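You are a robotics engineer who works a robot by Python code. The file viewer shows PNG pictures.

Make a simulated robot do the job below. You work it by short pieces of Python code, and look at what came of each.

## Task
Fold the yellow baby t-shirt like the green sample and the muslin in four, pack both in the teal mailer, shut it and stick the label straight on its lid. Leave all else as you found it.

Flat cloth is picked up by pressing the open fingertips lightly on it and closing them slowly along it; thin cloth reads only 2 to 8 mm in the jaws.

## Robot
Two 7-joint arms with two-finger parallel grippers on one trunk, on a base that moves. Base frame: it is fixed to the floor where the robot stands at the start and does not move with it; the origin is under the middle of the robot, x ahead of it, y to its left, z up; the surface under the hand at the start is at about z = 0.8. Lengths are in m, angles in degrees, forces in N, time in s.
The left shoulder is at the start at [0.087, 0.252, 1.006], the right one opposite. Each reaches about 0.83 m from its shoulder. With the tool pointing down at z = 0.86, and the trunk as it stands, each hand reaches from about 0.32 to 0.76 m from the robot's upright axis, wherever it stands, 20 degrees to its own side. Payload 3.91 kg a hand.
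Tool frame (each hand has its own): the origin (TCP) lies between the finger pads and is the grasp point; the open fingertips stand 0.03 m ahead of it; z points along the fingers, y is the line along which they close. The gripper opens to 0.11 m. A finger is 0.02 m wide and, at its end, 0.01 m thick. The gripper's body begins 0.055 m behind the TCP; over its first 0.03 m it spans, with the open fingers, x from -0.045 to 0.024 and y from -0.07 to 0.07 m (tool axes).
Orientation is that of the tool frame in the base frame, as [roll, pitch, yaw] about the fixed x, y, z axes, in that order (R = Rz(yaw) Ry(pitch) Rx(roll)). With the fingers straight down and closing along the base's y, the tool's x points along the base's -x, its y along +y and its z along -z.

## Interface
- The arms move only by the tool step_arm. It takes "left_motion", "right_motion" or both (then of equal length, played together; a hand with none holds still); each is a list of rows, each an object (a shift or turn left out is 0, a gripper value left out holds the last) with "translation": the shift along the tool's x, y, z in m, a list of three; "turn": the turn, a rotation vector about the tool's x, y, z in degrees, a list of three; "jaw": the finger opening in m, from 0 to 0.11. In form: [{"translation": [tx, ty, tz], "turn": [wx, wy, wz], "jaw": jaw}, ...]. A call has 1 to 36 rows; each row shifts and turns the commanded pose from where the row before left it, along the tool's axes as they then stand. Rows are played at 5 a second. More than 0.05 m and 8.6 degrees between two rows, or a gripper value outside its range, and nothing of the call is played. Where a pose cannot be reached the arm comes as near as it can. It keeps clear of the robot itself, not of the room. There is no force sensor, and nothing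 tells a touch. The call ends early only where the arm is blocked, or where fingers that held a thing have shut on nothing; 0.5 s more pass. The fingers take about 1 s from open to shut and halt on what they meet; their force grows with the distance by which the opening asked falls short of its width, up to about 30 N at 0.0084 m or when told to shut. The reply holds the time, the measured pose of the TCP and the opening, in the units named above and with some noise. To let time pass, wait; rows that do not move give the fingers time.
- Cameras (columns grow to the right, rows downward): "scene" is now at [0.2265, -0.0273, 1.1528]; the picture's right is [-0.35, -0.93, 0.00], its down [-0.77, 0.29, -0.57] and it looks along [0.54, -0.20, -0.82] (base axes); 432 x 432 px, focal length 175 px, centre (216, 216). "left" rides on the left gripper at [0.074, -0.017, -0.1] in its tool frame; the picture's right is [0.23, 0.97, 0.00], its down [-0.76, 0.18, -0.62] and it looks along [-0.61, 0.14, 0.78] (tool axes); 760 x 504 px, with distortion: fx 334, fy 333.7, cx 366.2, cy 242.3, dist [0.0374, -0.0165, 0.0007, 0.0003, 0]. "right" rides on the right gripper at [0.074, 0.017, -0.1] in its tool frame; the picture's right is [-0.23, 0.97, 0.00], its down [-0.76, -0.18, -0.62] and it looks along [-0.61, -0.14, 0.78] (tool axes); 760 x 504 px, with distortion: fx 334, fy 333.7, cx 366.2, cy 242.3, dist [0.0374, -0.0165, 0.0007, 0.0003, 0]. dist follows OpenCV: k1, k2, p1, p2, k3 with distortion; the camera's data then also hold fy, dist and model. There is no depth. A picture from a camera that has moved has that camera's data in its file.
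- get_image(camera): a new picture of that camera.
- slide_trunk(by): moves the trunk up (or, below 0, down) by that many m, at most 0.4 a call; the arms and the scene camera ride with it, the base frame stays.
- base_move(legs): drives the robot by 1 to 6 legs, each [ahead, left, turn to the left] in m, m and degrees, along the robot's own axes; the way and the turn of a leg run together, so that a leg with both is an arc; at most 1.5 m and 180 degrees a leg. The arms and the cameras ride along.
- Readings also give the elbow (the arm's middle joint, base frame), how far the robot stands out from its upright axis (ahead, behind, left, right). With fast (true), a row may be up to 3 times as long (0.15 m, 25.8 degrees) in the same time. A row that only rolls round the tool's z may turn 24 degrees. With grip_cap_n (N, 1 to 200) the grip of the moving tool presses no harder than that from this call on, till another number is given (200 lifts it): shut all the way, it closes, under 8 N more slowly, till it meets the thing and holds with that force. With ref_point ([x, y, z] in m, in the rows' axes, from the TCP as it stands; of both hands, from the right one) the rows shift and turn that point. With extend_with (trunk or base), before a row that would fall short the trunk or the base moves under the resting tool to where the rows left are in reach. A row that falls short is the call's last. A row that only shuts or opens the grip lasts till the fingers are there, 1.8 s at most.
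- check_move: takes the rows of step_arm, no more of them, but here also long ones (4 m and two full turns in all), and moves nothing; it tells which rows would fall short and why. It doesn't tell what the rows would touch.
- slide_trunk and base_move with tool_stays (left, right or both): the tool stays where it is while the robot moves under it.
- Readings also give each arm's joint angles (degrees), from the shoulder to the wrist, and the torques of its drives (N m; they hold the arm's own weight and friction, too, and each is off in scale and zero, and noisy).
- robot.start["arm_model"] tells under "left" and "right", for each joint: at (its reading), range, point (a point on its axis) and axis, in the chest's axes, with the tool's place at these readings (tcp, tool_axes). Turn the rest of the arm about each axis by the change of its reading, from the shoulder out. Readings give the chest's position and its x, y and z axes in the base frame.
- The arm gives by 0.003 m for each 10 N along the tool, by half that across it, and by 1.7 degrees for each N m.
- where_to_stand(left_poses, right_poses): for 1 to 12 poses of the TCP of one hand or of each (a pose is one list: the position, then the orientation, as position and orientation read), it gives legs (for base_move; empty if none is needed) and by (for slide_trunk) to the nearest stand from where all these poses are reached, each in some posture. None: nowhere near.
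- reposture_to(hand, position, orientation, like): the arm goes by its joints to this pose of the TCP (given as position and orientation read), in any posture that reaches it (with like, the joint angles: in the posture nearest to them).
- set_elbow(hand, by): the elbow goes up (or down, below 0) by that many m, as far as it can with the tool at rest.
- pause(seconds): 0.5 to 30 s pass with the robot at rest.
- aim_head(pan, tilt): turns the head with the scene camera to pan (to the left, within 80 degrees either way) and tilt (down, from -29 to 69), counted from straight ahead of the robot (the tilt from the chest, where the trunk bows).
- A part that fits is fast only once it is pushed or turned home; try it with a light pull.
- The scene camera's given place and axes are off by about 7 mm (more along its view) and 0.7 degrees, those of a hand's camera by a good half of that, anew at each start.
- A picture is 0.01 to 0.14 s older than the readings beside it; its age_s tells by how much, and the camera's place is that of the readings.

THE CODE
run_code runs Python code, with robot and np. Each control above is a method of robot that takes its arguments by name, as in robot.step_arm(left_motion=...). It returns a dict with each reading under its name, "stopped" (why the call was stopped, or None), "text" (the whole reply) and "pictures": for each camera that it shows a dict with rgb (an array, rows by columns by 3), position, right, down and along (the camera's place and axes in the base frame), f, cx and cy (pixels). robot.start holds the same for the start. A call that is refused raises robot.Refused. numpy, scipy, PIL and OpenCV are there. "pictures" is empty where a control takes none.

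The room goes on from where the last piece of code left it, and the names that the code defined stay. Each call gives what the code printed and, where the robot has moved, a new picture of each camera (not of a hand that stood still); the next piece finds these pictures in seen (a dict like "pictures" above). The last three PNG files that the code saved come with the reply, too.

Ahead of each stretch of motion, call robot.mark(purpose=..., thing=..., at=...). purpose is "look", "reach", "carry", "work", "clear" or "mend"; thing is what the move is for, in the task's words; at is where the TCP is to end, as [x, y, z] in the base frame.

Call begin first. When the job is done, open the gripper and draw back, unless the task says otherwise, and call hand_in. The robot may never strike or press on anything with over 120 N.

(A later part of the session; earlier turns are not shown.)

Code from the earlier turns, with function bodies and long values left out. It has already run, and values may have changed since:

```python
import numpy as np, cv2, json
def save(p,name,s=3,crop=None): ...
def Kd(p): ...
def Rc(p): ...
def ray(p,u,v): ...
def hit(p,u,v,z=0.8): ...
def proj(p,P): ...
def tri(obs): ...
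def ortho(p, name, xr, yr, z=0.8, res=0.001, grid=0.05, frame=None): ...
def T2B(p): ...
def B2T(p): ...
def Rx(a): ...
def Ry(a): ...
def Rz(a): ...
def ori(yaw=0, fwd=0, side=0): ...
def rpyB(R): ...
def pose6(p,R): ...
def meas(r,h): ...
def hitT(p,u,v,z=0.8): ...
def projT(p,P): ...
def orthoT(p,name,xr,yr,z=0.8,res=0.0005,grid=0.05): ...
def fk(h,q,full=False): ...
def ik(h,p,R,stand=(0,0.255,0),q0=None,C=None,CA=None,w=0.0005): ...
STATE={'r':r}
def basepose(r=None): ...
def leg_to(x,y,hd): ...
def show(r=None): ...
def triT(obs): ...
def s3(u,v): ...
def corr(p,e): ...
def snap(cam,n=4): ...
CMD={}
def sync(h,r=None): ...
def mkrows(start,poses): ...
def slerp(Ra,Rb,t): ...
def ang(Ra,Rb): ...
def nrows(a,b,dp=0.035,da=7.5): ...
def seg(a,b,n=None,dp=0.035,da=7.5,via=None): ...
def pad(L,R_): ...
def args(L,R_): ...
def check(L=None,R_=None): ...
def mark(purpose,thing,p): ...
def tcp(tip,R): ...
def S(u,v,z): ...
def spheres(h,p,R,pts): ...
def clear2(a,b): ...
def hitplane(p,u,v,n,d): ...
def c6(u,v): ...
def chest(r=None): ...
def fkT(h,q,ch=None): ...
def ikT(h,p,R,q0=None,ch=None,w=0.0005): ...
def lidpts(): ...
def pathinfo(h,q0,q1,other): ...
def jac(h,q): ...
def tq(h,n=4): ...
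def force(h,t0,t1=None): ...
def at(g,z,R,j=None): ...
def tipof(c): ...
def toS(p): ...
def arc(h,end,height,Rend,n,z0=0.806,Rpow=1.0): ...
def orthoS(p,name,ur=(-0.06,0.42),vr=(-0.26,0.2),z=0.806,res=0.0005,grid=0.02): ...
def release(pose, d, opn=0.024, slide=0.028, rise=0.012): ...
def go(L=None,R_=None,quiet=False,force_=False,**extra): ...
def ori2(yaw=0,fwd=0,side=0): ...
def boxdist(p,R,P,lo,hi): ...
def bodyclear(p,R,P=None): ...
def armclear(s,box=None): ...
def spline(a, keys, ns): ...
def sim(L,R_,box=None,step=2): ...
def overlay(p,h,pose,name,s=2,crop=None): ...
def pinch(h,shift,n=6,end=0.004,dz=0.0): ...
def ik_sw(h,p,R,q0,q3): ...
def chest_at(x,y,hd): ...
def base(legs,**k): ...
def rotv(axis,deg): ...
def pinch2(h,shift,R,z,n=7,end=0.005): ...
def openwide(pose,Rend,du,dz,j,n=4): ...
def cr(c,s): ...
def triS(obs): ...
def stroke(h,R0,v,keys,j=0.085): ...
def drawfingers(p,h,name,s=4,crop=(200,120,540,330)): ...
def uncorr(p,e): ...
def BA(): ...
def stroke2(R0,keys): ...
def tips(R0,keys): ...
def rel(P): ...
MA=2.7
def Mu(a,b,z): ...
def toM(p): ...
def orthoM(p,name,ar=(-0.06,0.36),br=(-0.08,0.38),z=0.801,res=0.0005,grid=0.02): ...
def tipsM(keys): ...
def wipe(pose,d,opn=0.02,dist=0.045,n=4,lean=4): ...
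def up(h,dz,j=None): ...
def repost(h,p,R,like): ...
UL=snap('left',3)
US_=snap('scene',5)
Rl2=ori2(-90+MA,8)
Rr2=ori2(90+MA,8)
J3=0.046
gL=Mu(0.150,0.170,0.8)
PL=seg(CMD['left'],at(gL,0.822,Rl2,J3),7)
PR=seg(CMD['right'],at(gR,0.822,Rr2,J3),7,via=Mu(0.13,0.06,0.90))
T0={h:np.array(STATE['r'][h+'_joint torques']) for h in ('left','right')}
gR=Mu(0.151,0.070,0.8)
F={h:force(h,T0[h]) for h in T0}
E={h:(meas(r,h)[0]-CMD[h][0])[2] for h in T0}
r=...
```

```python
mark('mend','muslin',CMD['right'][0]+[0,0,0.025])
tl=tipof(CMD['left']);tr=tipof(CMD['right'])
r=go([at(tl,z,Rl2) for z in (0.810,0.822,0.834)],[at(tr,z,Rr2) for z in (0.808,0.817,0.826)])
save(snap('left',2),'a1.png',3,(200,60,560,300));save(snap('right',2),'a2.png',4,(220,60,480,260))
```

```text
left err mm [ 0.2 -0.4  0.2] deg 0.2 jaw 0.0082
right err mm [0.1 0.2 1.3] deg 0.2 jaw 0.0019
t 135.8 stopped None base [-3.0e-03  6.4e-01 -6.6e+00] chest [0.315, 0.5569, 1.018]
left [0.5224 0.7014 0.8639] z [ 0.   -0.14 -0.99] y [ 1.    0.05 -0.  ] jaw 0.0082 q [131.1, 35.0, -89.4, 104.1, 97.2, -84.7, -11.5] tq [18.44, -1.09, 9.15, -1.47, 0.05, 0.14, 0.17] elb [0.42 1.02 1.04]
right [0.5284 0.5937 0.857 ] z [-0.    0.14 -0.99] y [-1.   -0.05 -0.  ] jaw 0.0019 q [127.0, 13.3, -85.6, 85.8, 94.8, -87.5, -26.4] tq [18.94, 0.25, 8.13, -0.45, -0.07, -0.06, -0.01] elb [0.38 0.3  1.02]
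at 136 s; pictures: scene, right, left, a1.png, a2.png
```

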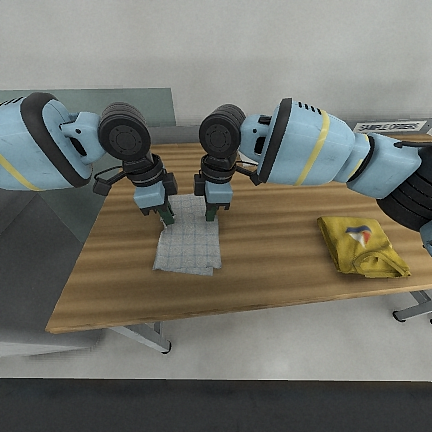

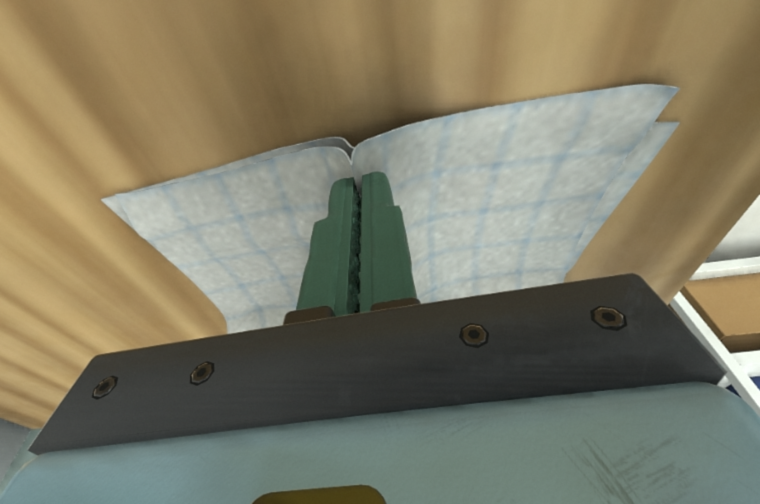

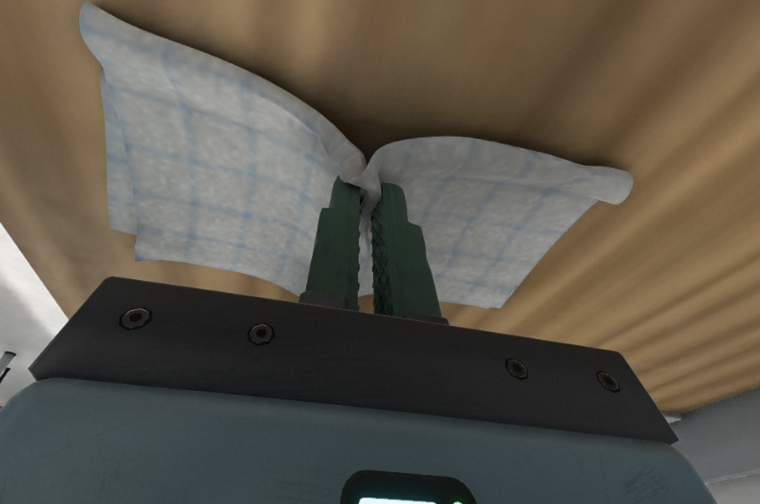

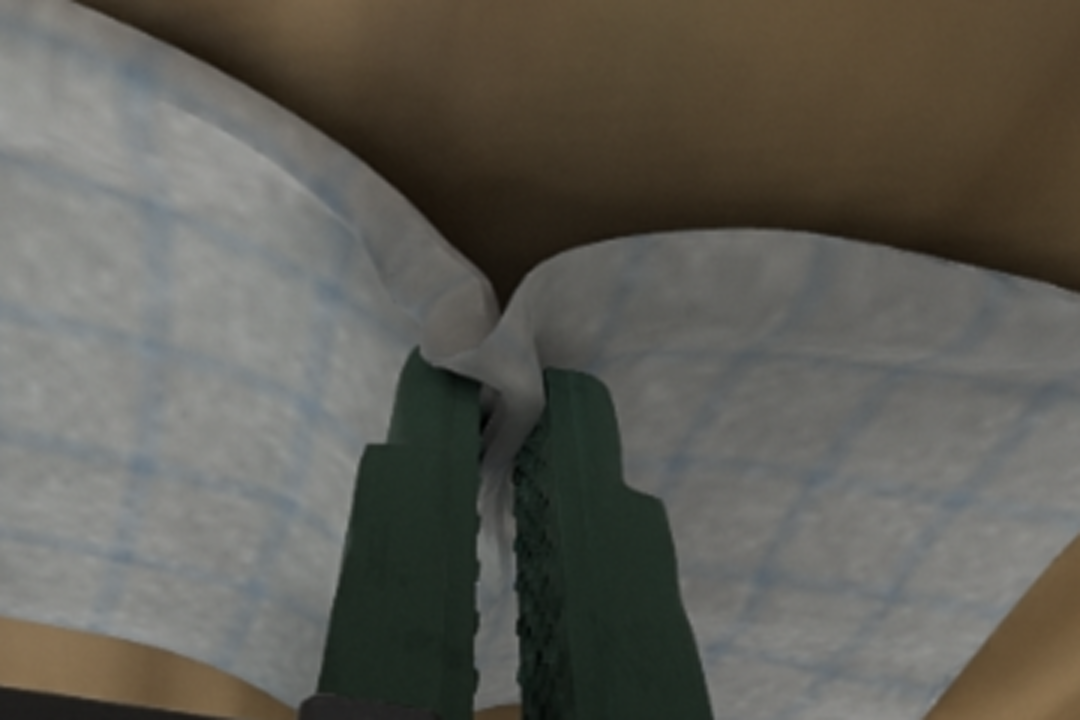

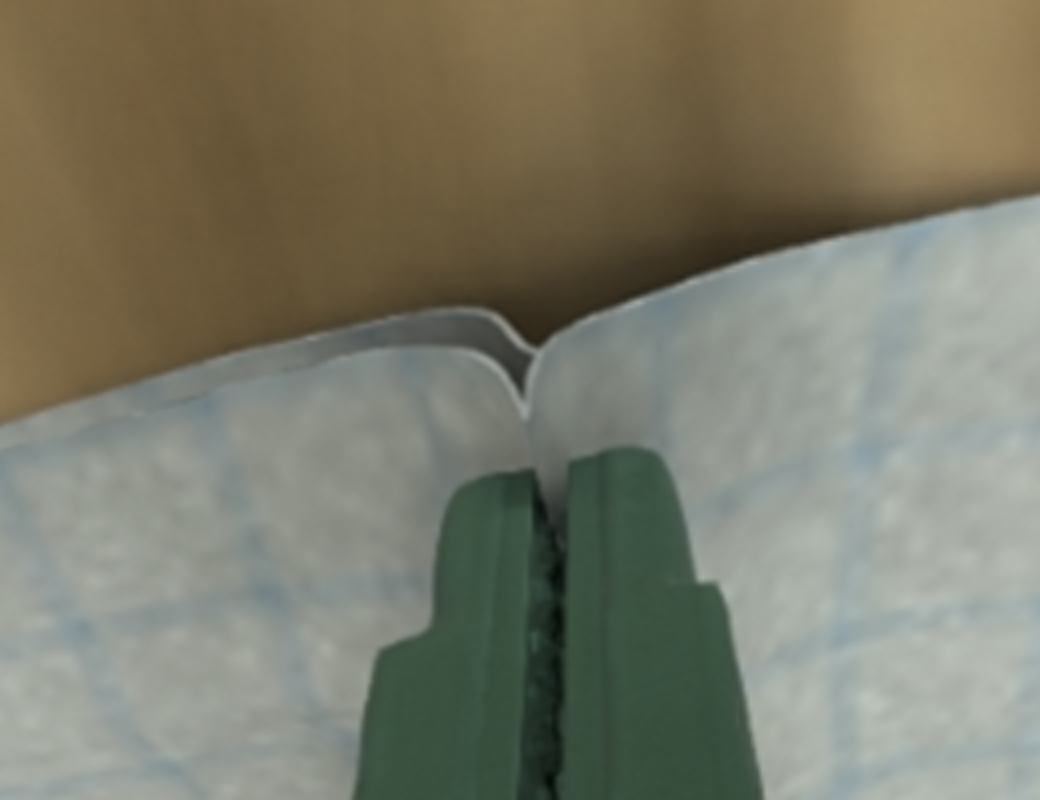

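```python
r=go([at(tl,z,Rl2) for z in (0.834,0.838,0.848,0.858,0.864)],[at(tr,0.826,Rr2,0.016),at(tr,0.824,Rr2,0.032),at(tr,0.820,Rr2,0.046),at(tr,0.816,Rr2),at(tr,0.813,Rr2)])
save(snap('scene',3),'a1.png',8,(130,180,250,290));save(snap('right',2),'a2.png',4,(220,60,480,260))
```

```text
left err mm [-0.  -0.5  0.7] deg 0.1 jaw 0.0082
right err mm [0.1 0.6 0.3] deg 0.2 jaw 0.0458
t 137.5 stopped None base [-3.0e-03  6.4e-01 -6.6e+00] chest [0.3151, 0.5569, 1.0176]
left [0.5221 0.7012 0.8944] z [ 0.01 -0.14 -0.99] y [ 1.    0.05 -0.  ] jaw 0.0082 q [134.5, 34.7, -88.6, 103.1, 100.6, -86.8, -11.8] tq [18.04, -0.57, 9.08, -1.9, 0.18, 0.16, 0.12] elb [0.42 1.02 1.05]
right [0.5283 0.5941 0.843 ] z [-0.    0.14 -0.99] y [-1.   -0.05 -0.  ] jaw 0.0458 q [126.6, 13.4, -87.3, 86.0, 94.5, -85.8, -26.5] tq [18.69, 0.72, 8.3, -0.06, -0.05, 0.11, 0.0] elb [0.38 0.3  1.01]
at 138 s; pictures: scene, right, left, a1.png, a2.png
```

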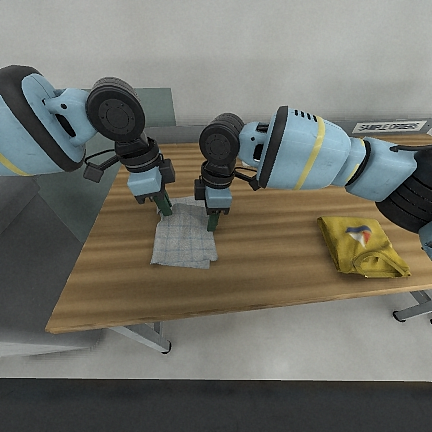

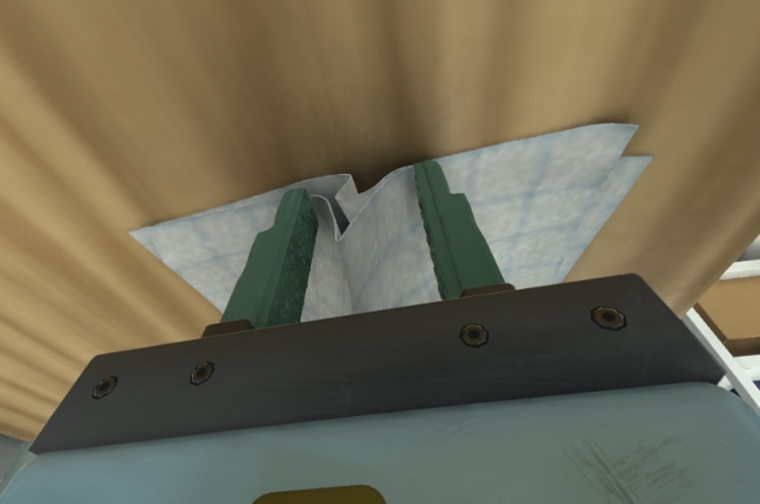

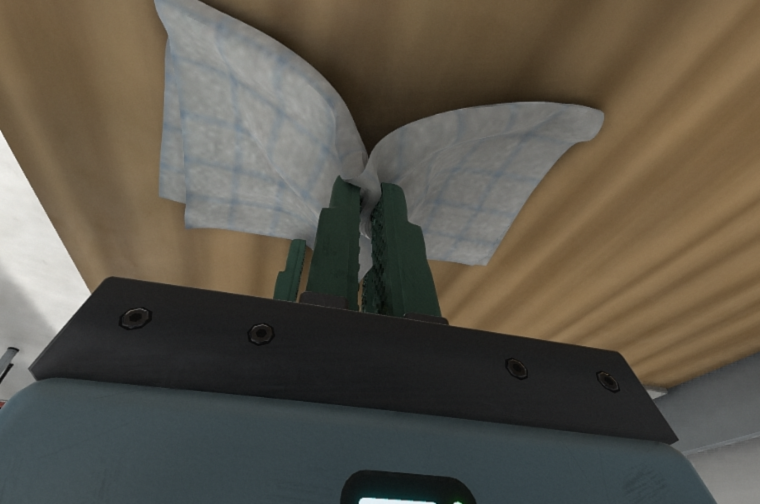

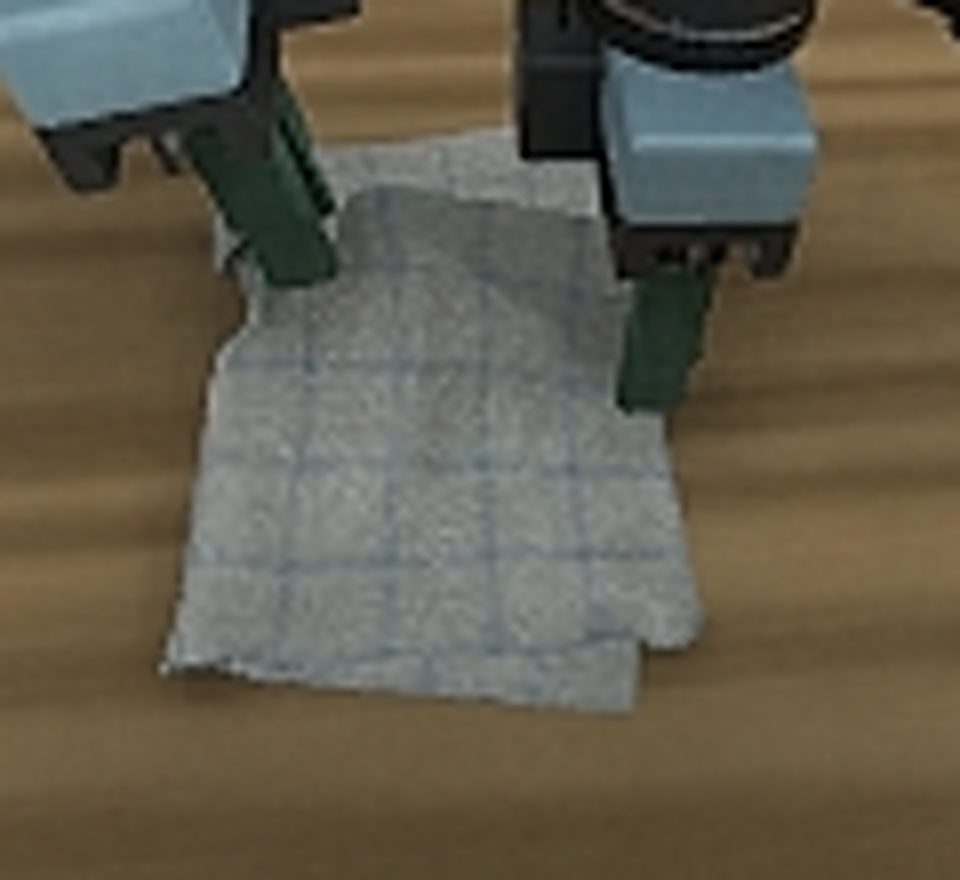

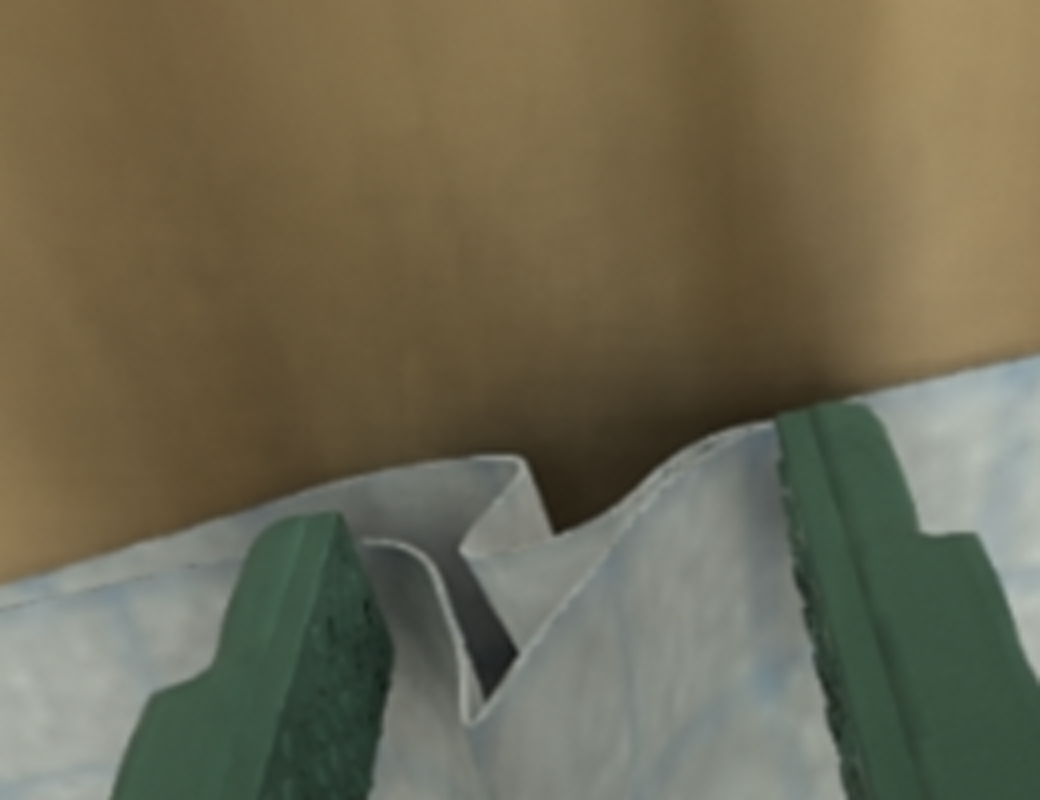

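```python
tr2=Mu(0.151,0.079,0)
r=go([at(tl,z,Rl2) for z in (0.860,0.856,0.853)]+[at(tl,0.853,Rl2)]*7,[at(tr2,0.811,Rr2),at(tr2,0.807,Rr2),at(tr2,0.8045,Rr2,0.04)]+[at(tr2,0.8045,Rr2,j) for j in (0.033,0.026,0.019,0.012,0.005,0.0,0.0)])
save(snap('right',2),'a2.png',4,(220,60,480,260))
```

```text
left err mm [-0.  -0.3  0.7] deg 0.1 jaw 0.0082
right err mm [ 0.5 -0.1  1.5] deg 0.2 jaw 0.0029
t 140.8 stopped None base [-3.0e-03  6.4e-01 -6.6e+00] chest [0.315, 0.5569, 1.0176]
left [0.5221 0.7015 0.8834] z [ 0.01 -0.14 -0.99] y [ 1.    0.05 -0.  ] jaw 0.0082 q [133.4, 34.8, -89.1, 103.5, 99.4, -86.0, -11.7] tq [18.37, -0.84, 9.15, -1.58, 0.15, 0.22, 0.17] elb [0.42 1.02 1.05]
right [0.5283 0.6024 0.8357] z [-0.    0.14 -0.99] y [-1.   -0.05 -0.  ] jaw 0.0029 q [125.9, 12.1, -87.5, 85.1, 93.6, -85.4, -26.3] tq [17.52, 0.18, 7.32, -0.07, 0.03, 0.01, -0.02] elb [0.38 0.31 1.01]
at 141 s; pictures: scene, right, left, a2.png
```

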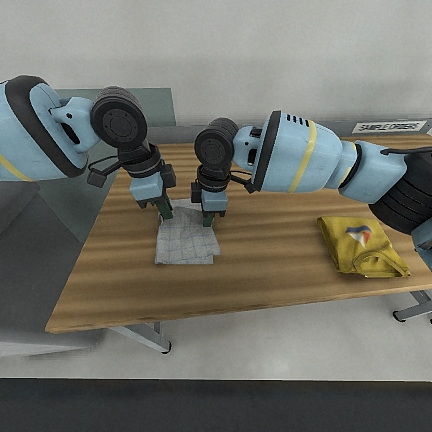

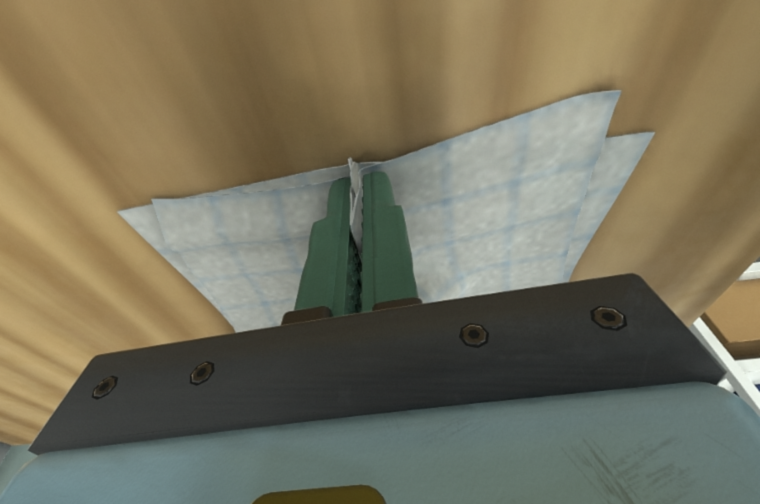

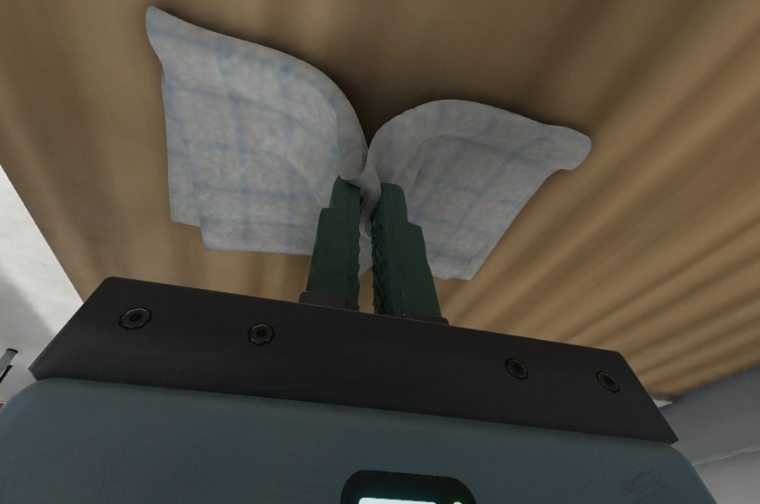

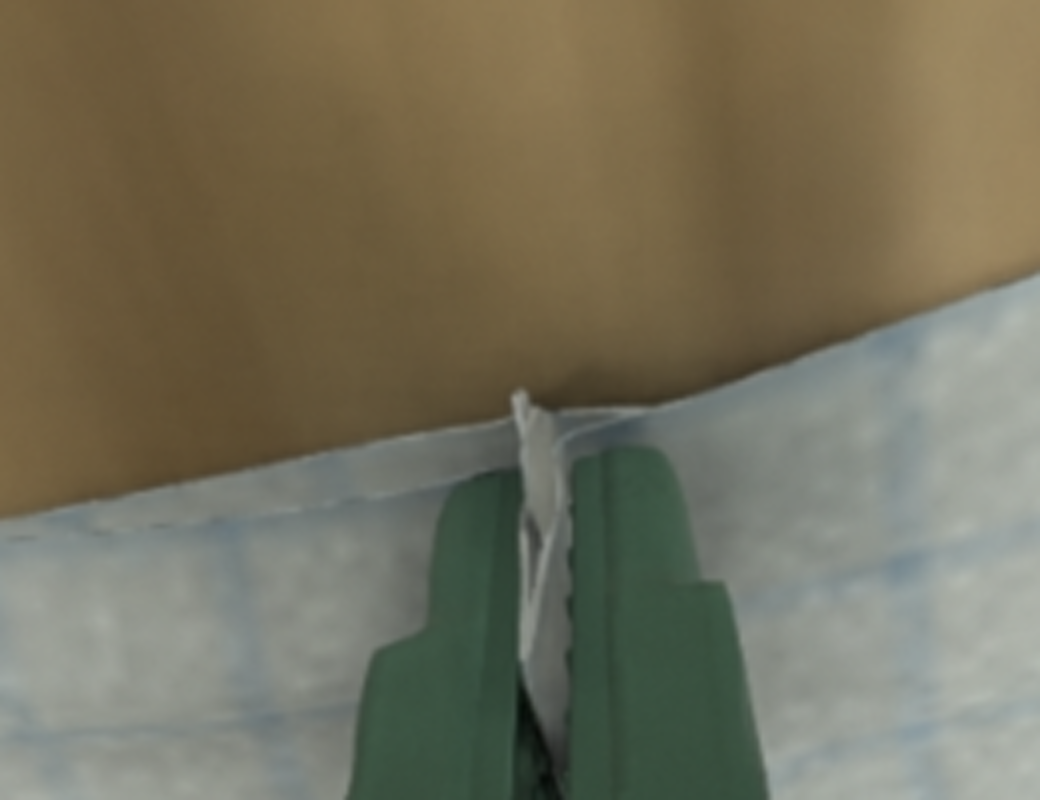

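```python
zl=[0.853,0.855,0.862,0.880,0.900,0.920,0.940,0.958,0.970];zr=[0.812,0.826,0.843,0.863,0.883,0.903,0.923,0.941,0.953]
br=[0.078,0.074,0.069,0.066,0.065,0.065,0.065,0.065,0.065]
mark('work','muslin',at(Mu(0.151,0.065,0),0.953,Rr2)[0])
r=go([at(tl,z,Rl2) for z in zl],[at(Mu(0.151,b,0),z,Rr2) for b,z in zip(br,zr)])
save(snap('scene',3),'a1.png',8,(130,140,250,270));save(snap('right',2),'a2.png',4,(220,60,480,260));save(snap('left',2),'a3.png',4,(240,60,500,260))
```

```text
left err mm [-0.1 -0.4  0.5] deg 0.2 jaw 0.0082
right err mm [0.6 0.1 0.1] deg 0.3 jaw 0.0029
t 143.1 stopped None base [-3.0e-03  6.4e-01 -6.6e+00] chest [0.3154, 0.5569, 1.017]
left [0.522  0.7013 1.0002] z [ 0.   -0.14 -0.99] y [ 1.    0.05 -0.  ] jaw 0.0082 q [143.6, 31.8, -82.9, 95.5, 109.5, -96.8, -13.6] tq [17.93, -0.8, 8.44, -2.54, 0.04, 0.12, 0.17] elb [0.41 1.   1.1 ]
right [0.529  0.5887 0.9828] z [-0.01  0.14 -0.99] y [-1.   -0.05 -0.  ] jaw 0.0029 q [138.8, 11.3, -79.9, 78.5, 104.6, -97.8, -29.0] tq [18.46, 1.31, 7.75, -1.23, -0.09, 0.04, 0.01] elb [0.37 0.31 1.09]
at 144 s; pictures: scene, right, left, a1.png, a2.png, a3.png
```

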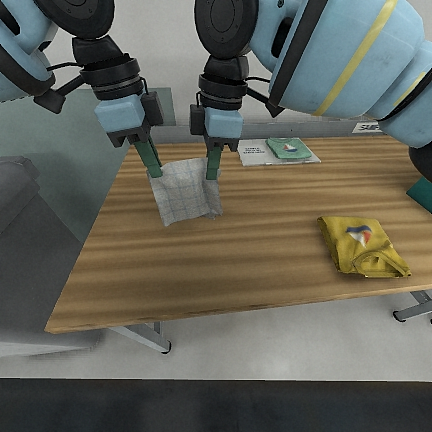

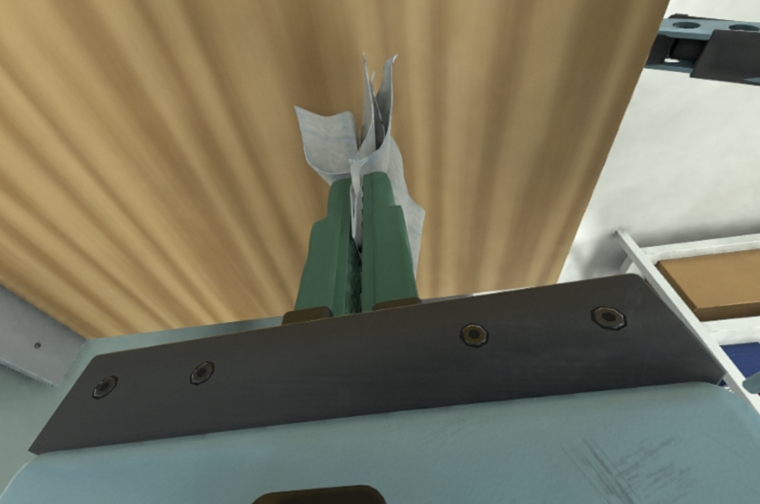

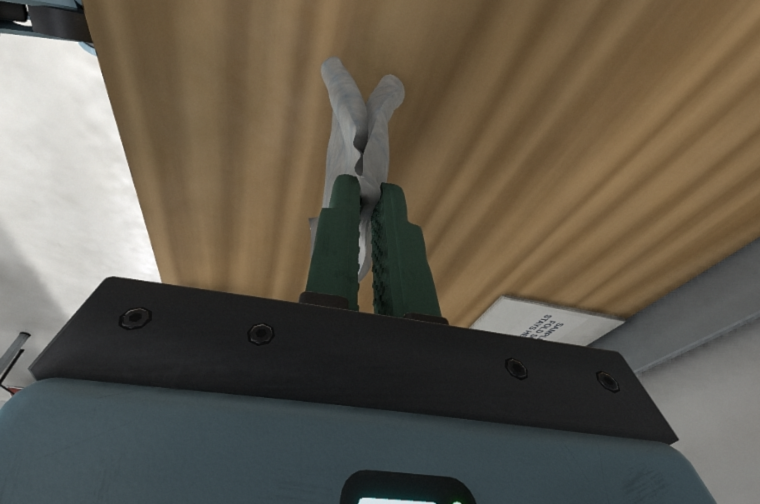

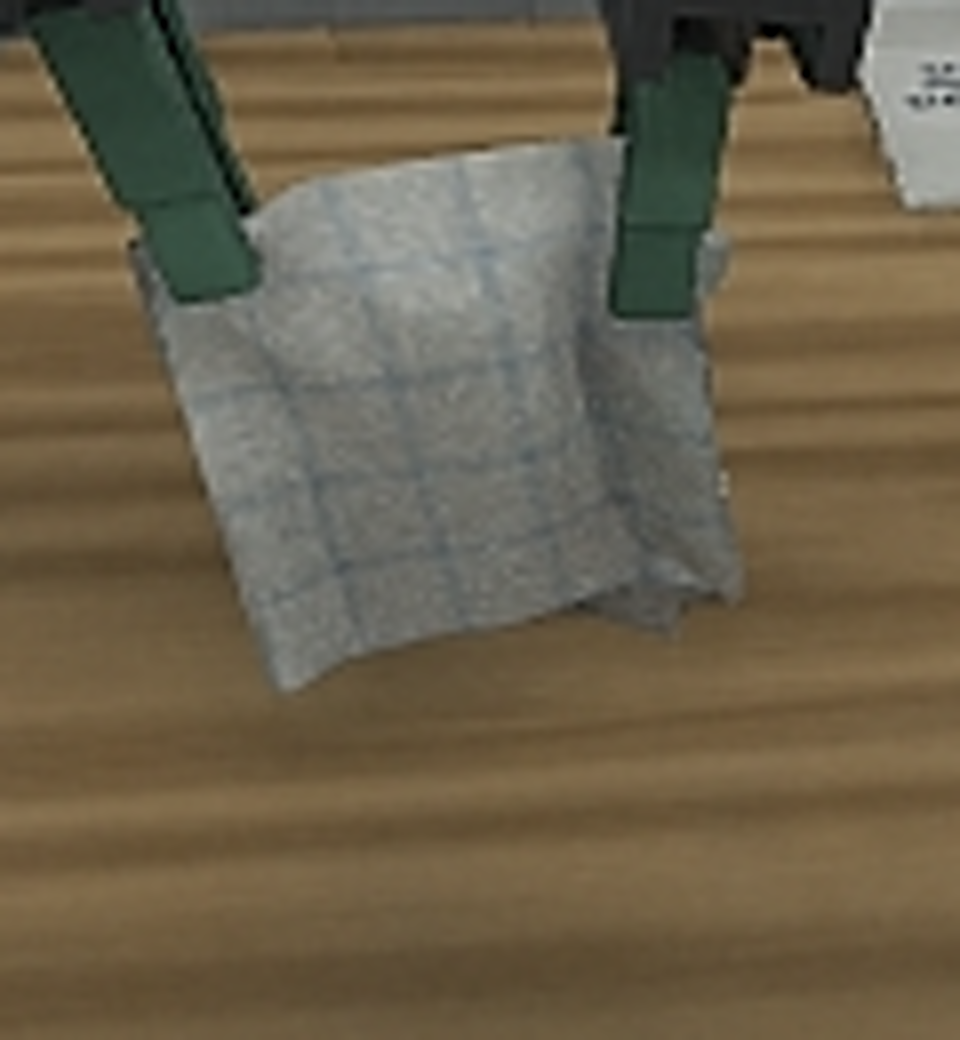

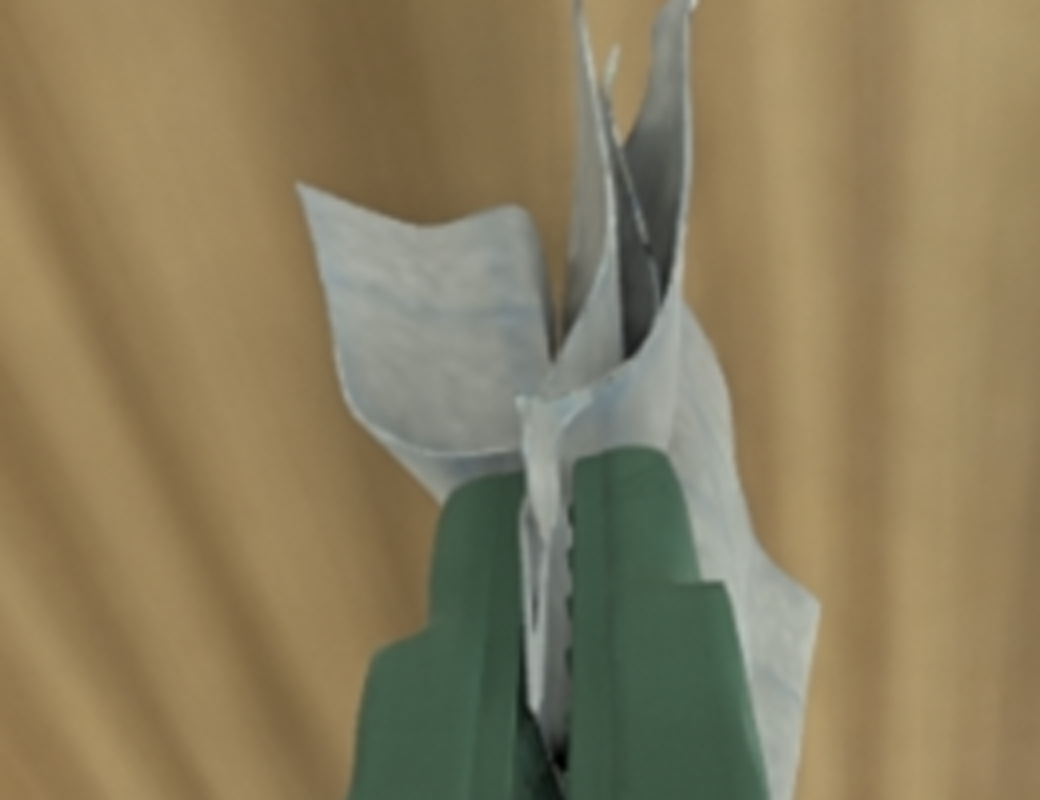

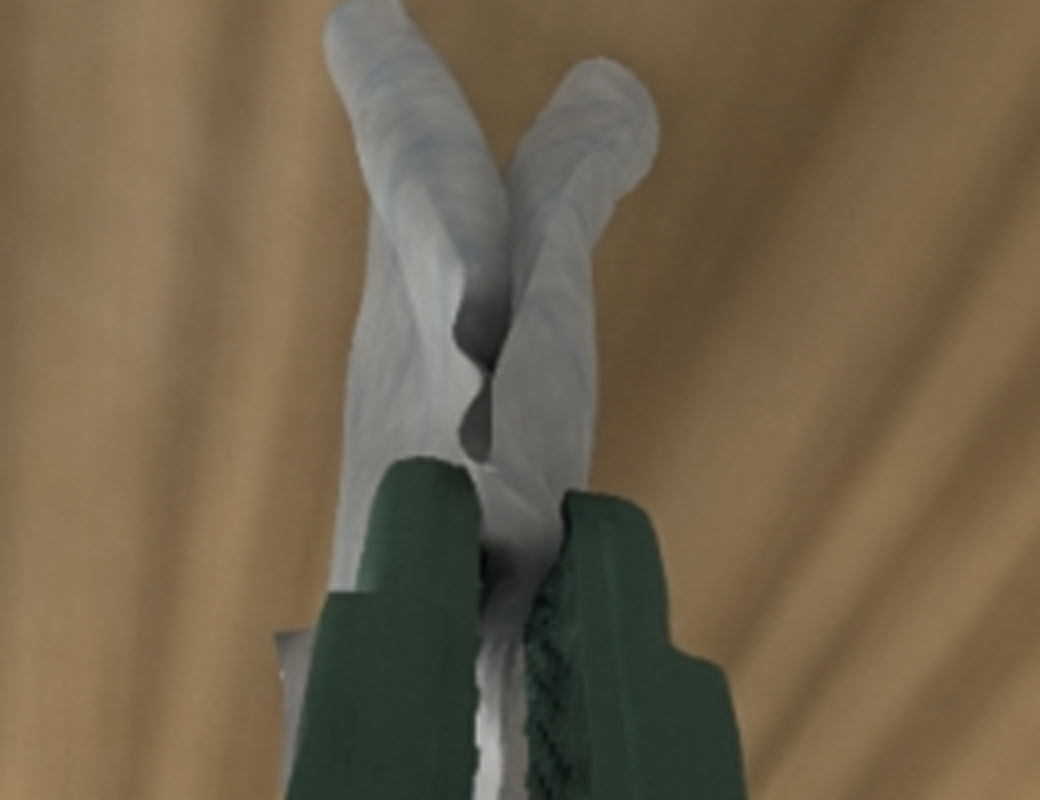

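```python
mark('carry','muslin',[0.45,-0.22,0.85])
r=robot.slide_trunk(by=0.08);STATE['r']=r;sync('left');sync('right');show();print(r['chest axes'],r['head pan, tilt'],r['trunk travel left (down, up)'],r['stands out'])
for h in CMD: CMD[h]=CMD[h][:2]+(0.0,)
```

```text
t 145.3 stopped None base [-3.0e-03  6.4e-01 -6.6e+00] chest [0.3037, 0.5634, 1.0911]
left [0.5228 0.701  1.0792] z [ 0.01 -0.14 -0.99] y [1.   0.04 0.  ] jaw 0.0082 q [121.7, 24.9, -57.5, 92.1, 93.9, -114.9, -12.3] tq [19.76, -0.88, 7.83, -0.63, 0.19, 0.09, 0.15] elb [0.42 0.97 1.1 ]
right [0.529  0.5895 1.0622] z [-0.01  0.14 -0.99] y [-1.   -0.05 -0.  ] jaw 0.0029 q [120.4, 4.2, -56.5, 74.5, 83.8, -115.1, -30.1] tq [19.64, 0.93, 6.98, 1.47, -0.01, 0.11, 0.02] elb [0.37 0.35 1.09]
[[0.7417, -0.428, -0.5165], [0.4998, 0.8662, 0.0], [0.4474, -0.2581, 0.8563]] [-0.1, 48.0] [-0.345, 0.169] [0.6, 0.31, 0.45, 0.33]
at 145 s; pictures: scene, right, left
```

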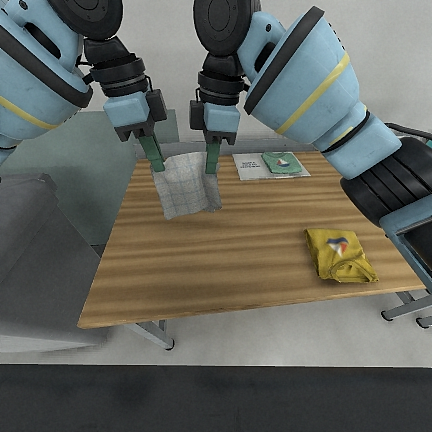

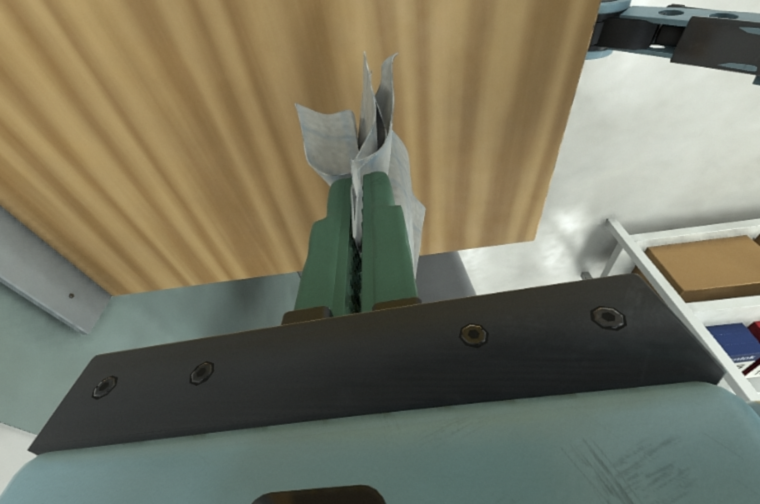

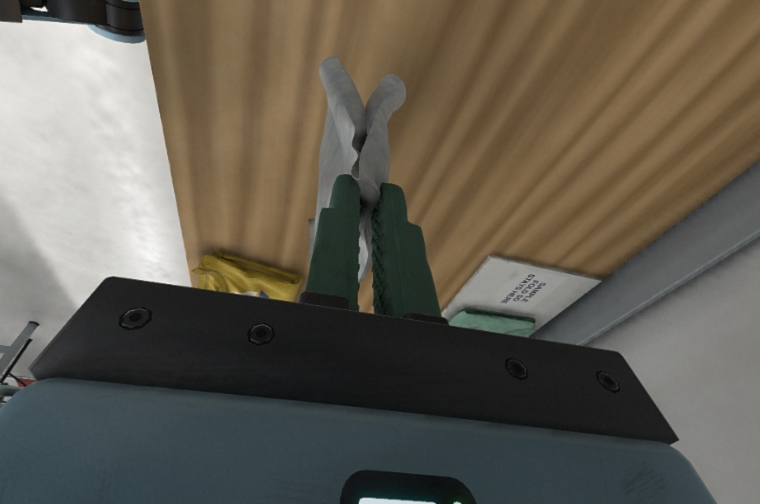

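```python
leg=leg_to(-0.05,-0.15,-9.3);print(leg)
b0=basepose();ql=STATE['r']['left_joint angles'];qr=STATE['r']['right_joint angles']
for t in np.linspace(0.4,1,7):
    ch=chest_at(*(b0+(np.array([-0.05,-0.15,-9.3])-b0)*t));o=[]
    for h,q in (('left',ql),('right',qr)):
        f=fkT(h,q,ch);o+=[bodyclear(f[0],f[1]),float(armclear(spheres(h,*f))[0])]
    print(round(t,1),o)
print(min(hitplane(snap('scene',2),*uv,[1,0,0],0.52)[2] for uv in ((166,221),(205,214),(222,211))))
```

```text
[0.06271691528146461, -0.7884976096637981, -2.6999999999999993]
0.4 [0.325, 0.367, 0.217, 0.147]
0.5 [0.247, 0.296, 0.14, 0.126]
0.6 [0.173, 0.231, 0.075, 0.09]
0.7 [0.11, 0.178, 0.046, 0.079]
0.8 [0.078, 0.13, 0.035, 0.067]
0.9 [0.042, 0.086, 0.04, 0.072]
1.0 [0.046, 0.082, 0.045, 0.077]
0.8893632681632702
at 146 s; pictures: none, as the robot has not moved
```

```python
VS_=snap('scene',3);VL=snap('left',1);VR=snap('right',1)
print(triT([(VS_,166,221),(VL,331,58)]),triT([(VS_,222,210),(VR,396,54)]),triT([(VS_,213,213),(VR,365,53)]))
```

```text
(array([0.4921, 0.7041, 0.9217]), array([0.0012, 0.0012])) (array([0.5029, 0.57  , 0.9353]), array([0.0021, 0.0021])) (array([0.5243, 0.5837, 0.8993]), array([0.005, 0.005]))
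at 146 s; pictures: none, as the robot has not moved
```

```python
r=base([leg])
for h in CMD: CMD[h]=CMD[h][:2]+(0.0,)
W0=snap('scene',4);WL_=snap('left',2);WR_=snap('right',2)
save(W0,'a1.png',3)
```

```text
t 153.5 stopped None base [-0.043 -0.138 -8.9  ] chest [-0.0482, -0.1403, 1.0911]
left [ 0.4822 -0.1036  1.0799] z [ 0.   -0.14 -0.99] y [1. 0. 0.] jaw 0.0082 q [121.8, 25.0, -57.5, 92.1, 93.9, -114.9, -12.3] tq [19.1, -0.14, 8.06, -0.46, 0.14, 0.22, 0.14] elb [0.39 0.17 1.1 ]
right [ 0.484  -0.2159  1.0628] z [ 0.    0.14 -0.99] y [-1.   -0.01 -0.  ] jaw 0.0029 q [120.4, 4.3, -56.5, 74.5, 83.8, -115.1, -30.1] tq [19.55, 0.19, 6.73, 1.03, -0.02, -0.04, -0.02] elb [ 0.32 -0.45  1.09]
at 154 s; pictures: scene, right, left, a1.png
```

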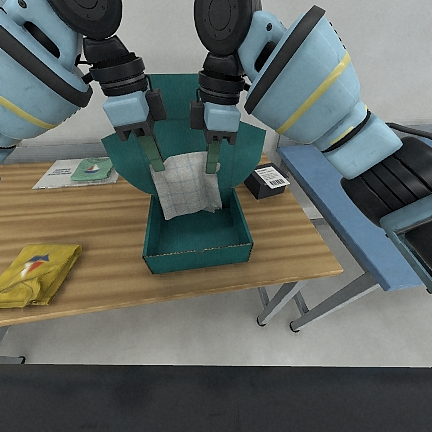

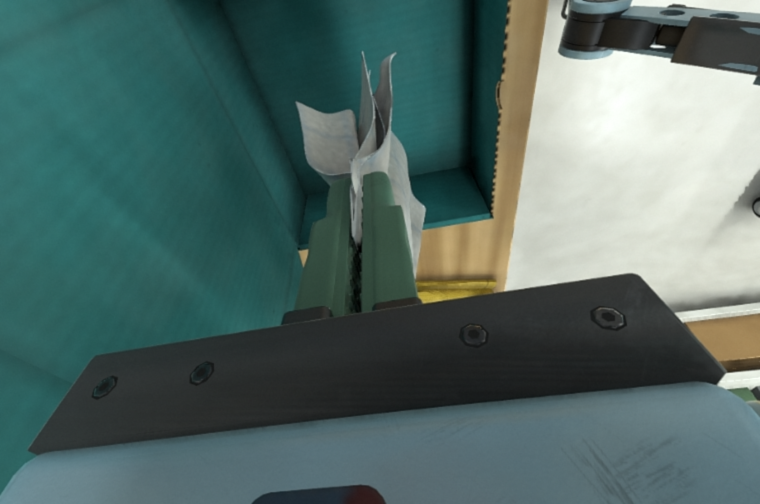

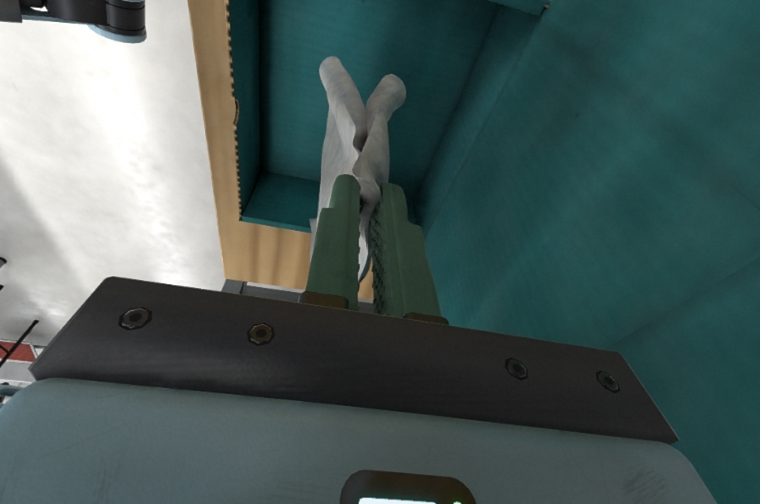

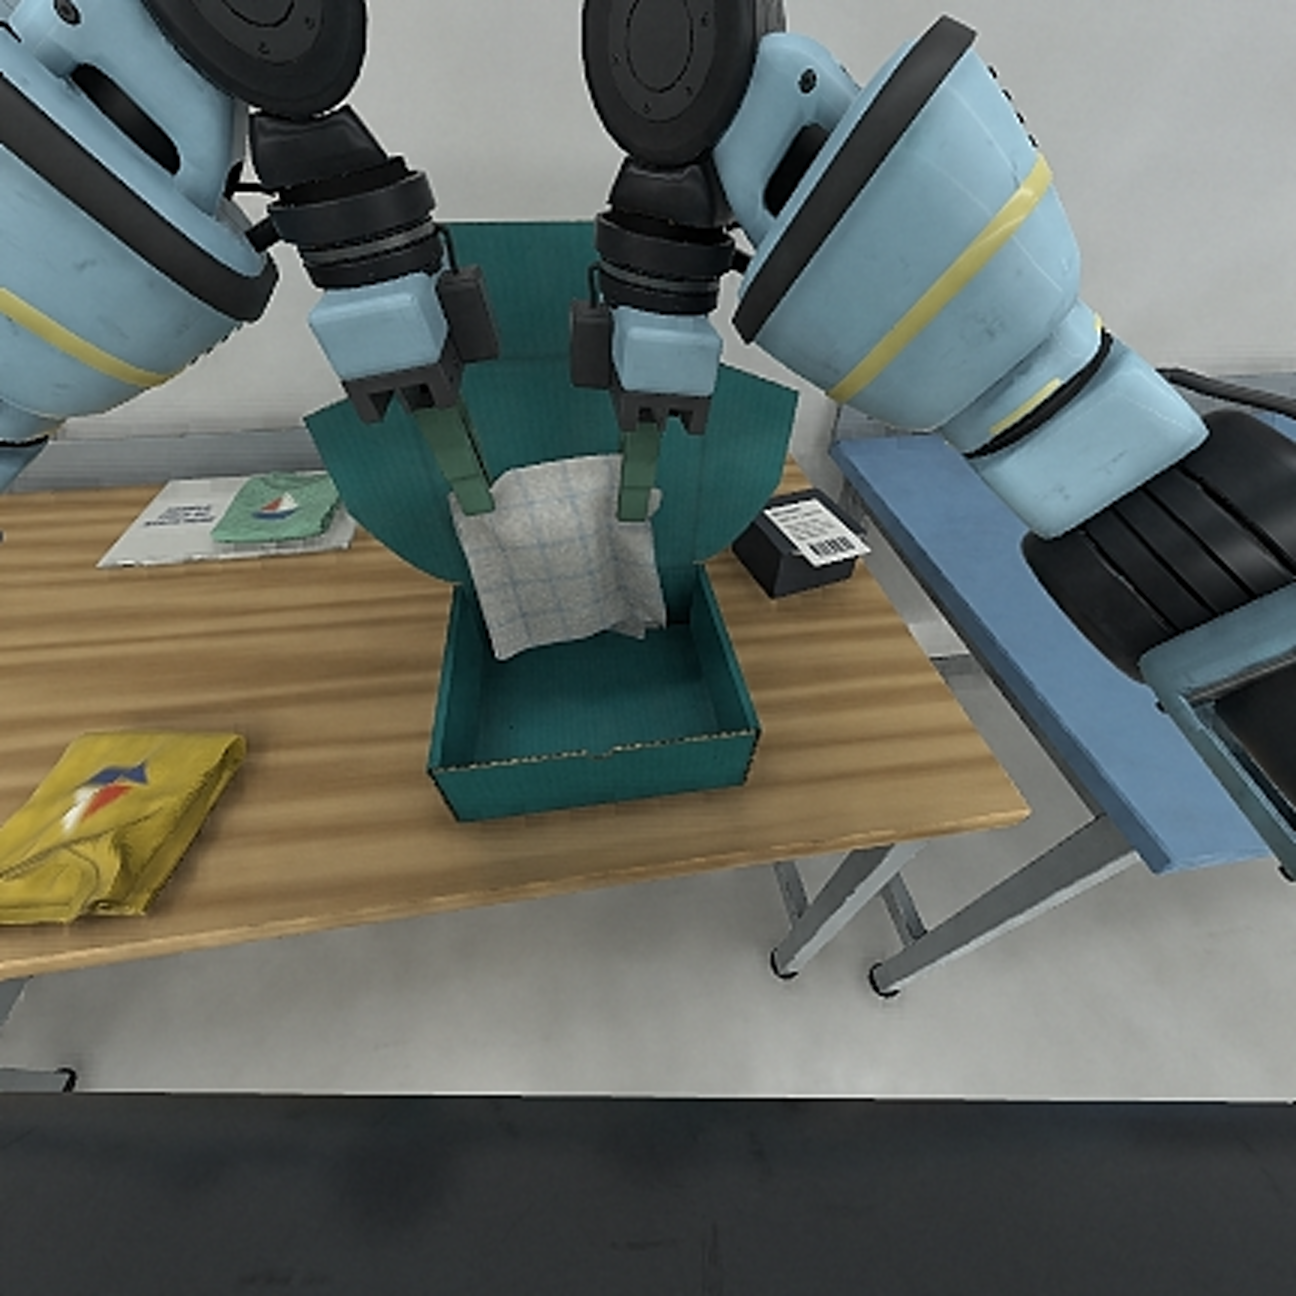

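```python
print('FLt',triT([(W0,*s3(428,768)),(WR_,492,218)]),'FRt',triT([(W0,*s3(760,729)),(WL_,241,220)]),'BLt',triT([(W0,*s3(457,584)),(WR_,299,247),(WL_,546,7)]))
EY=np.array([0,1.,0])
def hp(h,x,y,z,tau,f=8,j=None,yaw=90):
    R=rotv(EY,-tau)@ori2(-yaw if h=='left' else yaw,f);return (tcp([x,y,z],R),R,j)
YL,YR=-0.117,-0.224
PL=seg(CMD['left'],hp('left',0.545,YL,0.968,28),7);PR=seg(CMD['right'],hp('right',0.545,YR,0.942,28,12),7)
sim(PL,PR,step=3)
r=go(PL,PR)
X0=snap('scene',3);save(X0,'a1.png',6,(120,130,280,290))
```

```text
FLt (array([ 0.3828, -0.043 ,  0.8906]), array([0.0007, 0.0007])) FRt (array([ 0.3773, -0.298 ,  0.896 ]), array([0.0001, 0.0001])) BLt (array([ 0.5905, -0.0478,  0.891 ]), array([0.0024, 0.0024, 0.0029]))
0  | l [ 121   26  -59   95   90 -112  -13] e0.000 body 0.039 arm 0.077(12) | r [ 119    6  -58   78   81 -112  -30] e0.000 body 0.037 arm 0.072(12) | LR 0.056 (10, 4)
3  | l [ 118   29  -63  102   77 -105  -14] e0.000 body 0.031 arm 0.080(12) | r [ 113   11  -60   88   71 -101  -32] e0.000 body 0.030 arm 0.078(12) | LR 0.061 (10, 4)
6  | l [114  31 -67 108  63 -97 -14] e0.000 body 0.025 arm 0.083(12) | r [107  16 -63  96  59 -90 -32] e0.000 body 0.025 arm 0.082(12) | LR 0.066 (10, 4)
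left err mm [-0.8 -0.9  0.7] deg 0.2 jaw 0.0082
right err mm [-0.7  0.1 -0.3] deg 0.3 jaw 0.0029
t 156.5 stopped None base [-0.043 -0.138 -8.9  ] chest [-0.0487, -0.1406, 1.0909]
left [ 0.5302 -0.1137  0.9949] z [ 0.46 -0.14 -0.87] y [ 0.88 -0.    0.47] jaw 0.0082 q [122.2, 33.0, -77.3, 107.8, 68.5, -90.3, -11.0] tq [18.9, -0.04, 9.15, -1.59, -0.37, -0.1, 0.16] elb [0.38 0.21 1.09]
right [ 0.5306 -0.2301  0.9676] z [ 0.46  0.21 -0.86] y [-0.88 -0.   -0.47] jaw 0.0029 q [110.9, 17.8, -68.2, 95.6, 62.1, -85.8, -30.2] tq [18.24, 1.33, 8.15, 1.12, -0.59, 0.18, 0.02] elb [ 0.3  -0.52  1.03]
at 157 s; pictures: scene, right, left, a1.png
```

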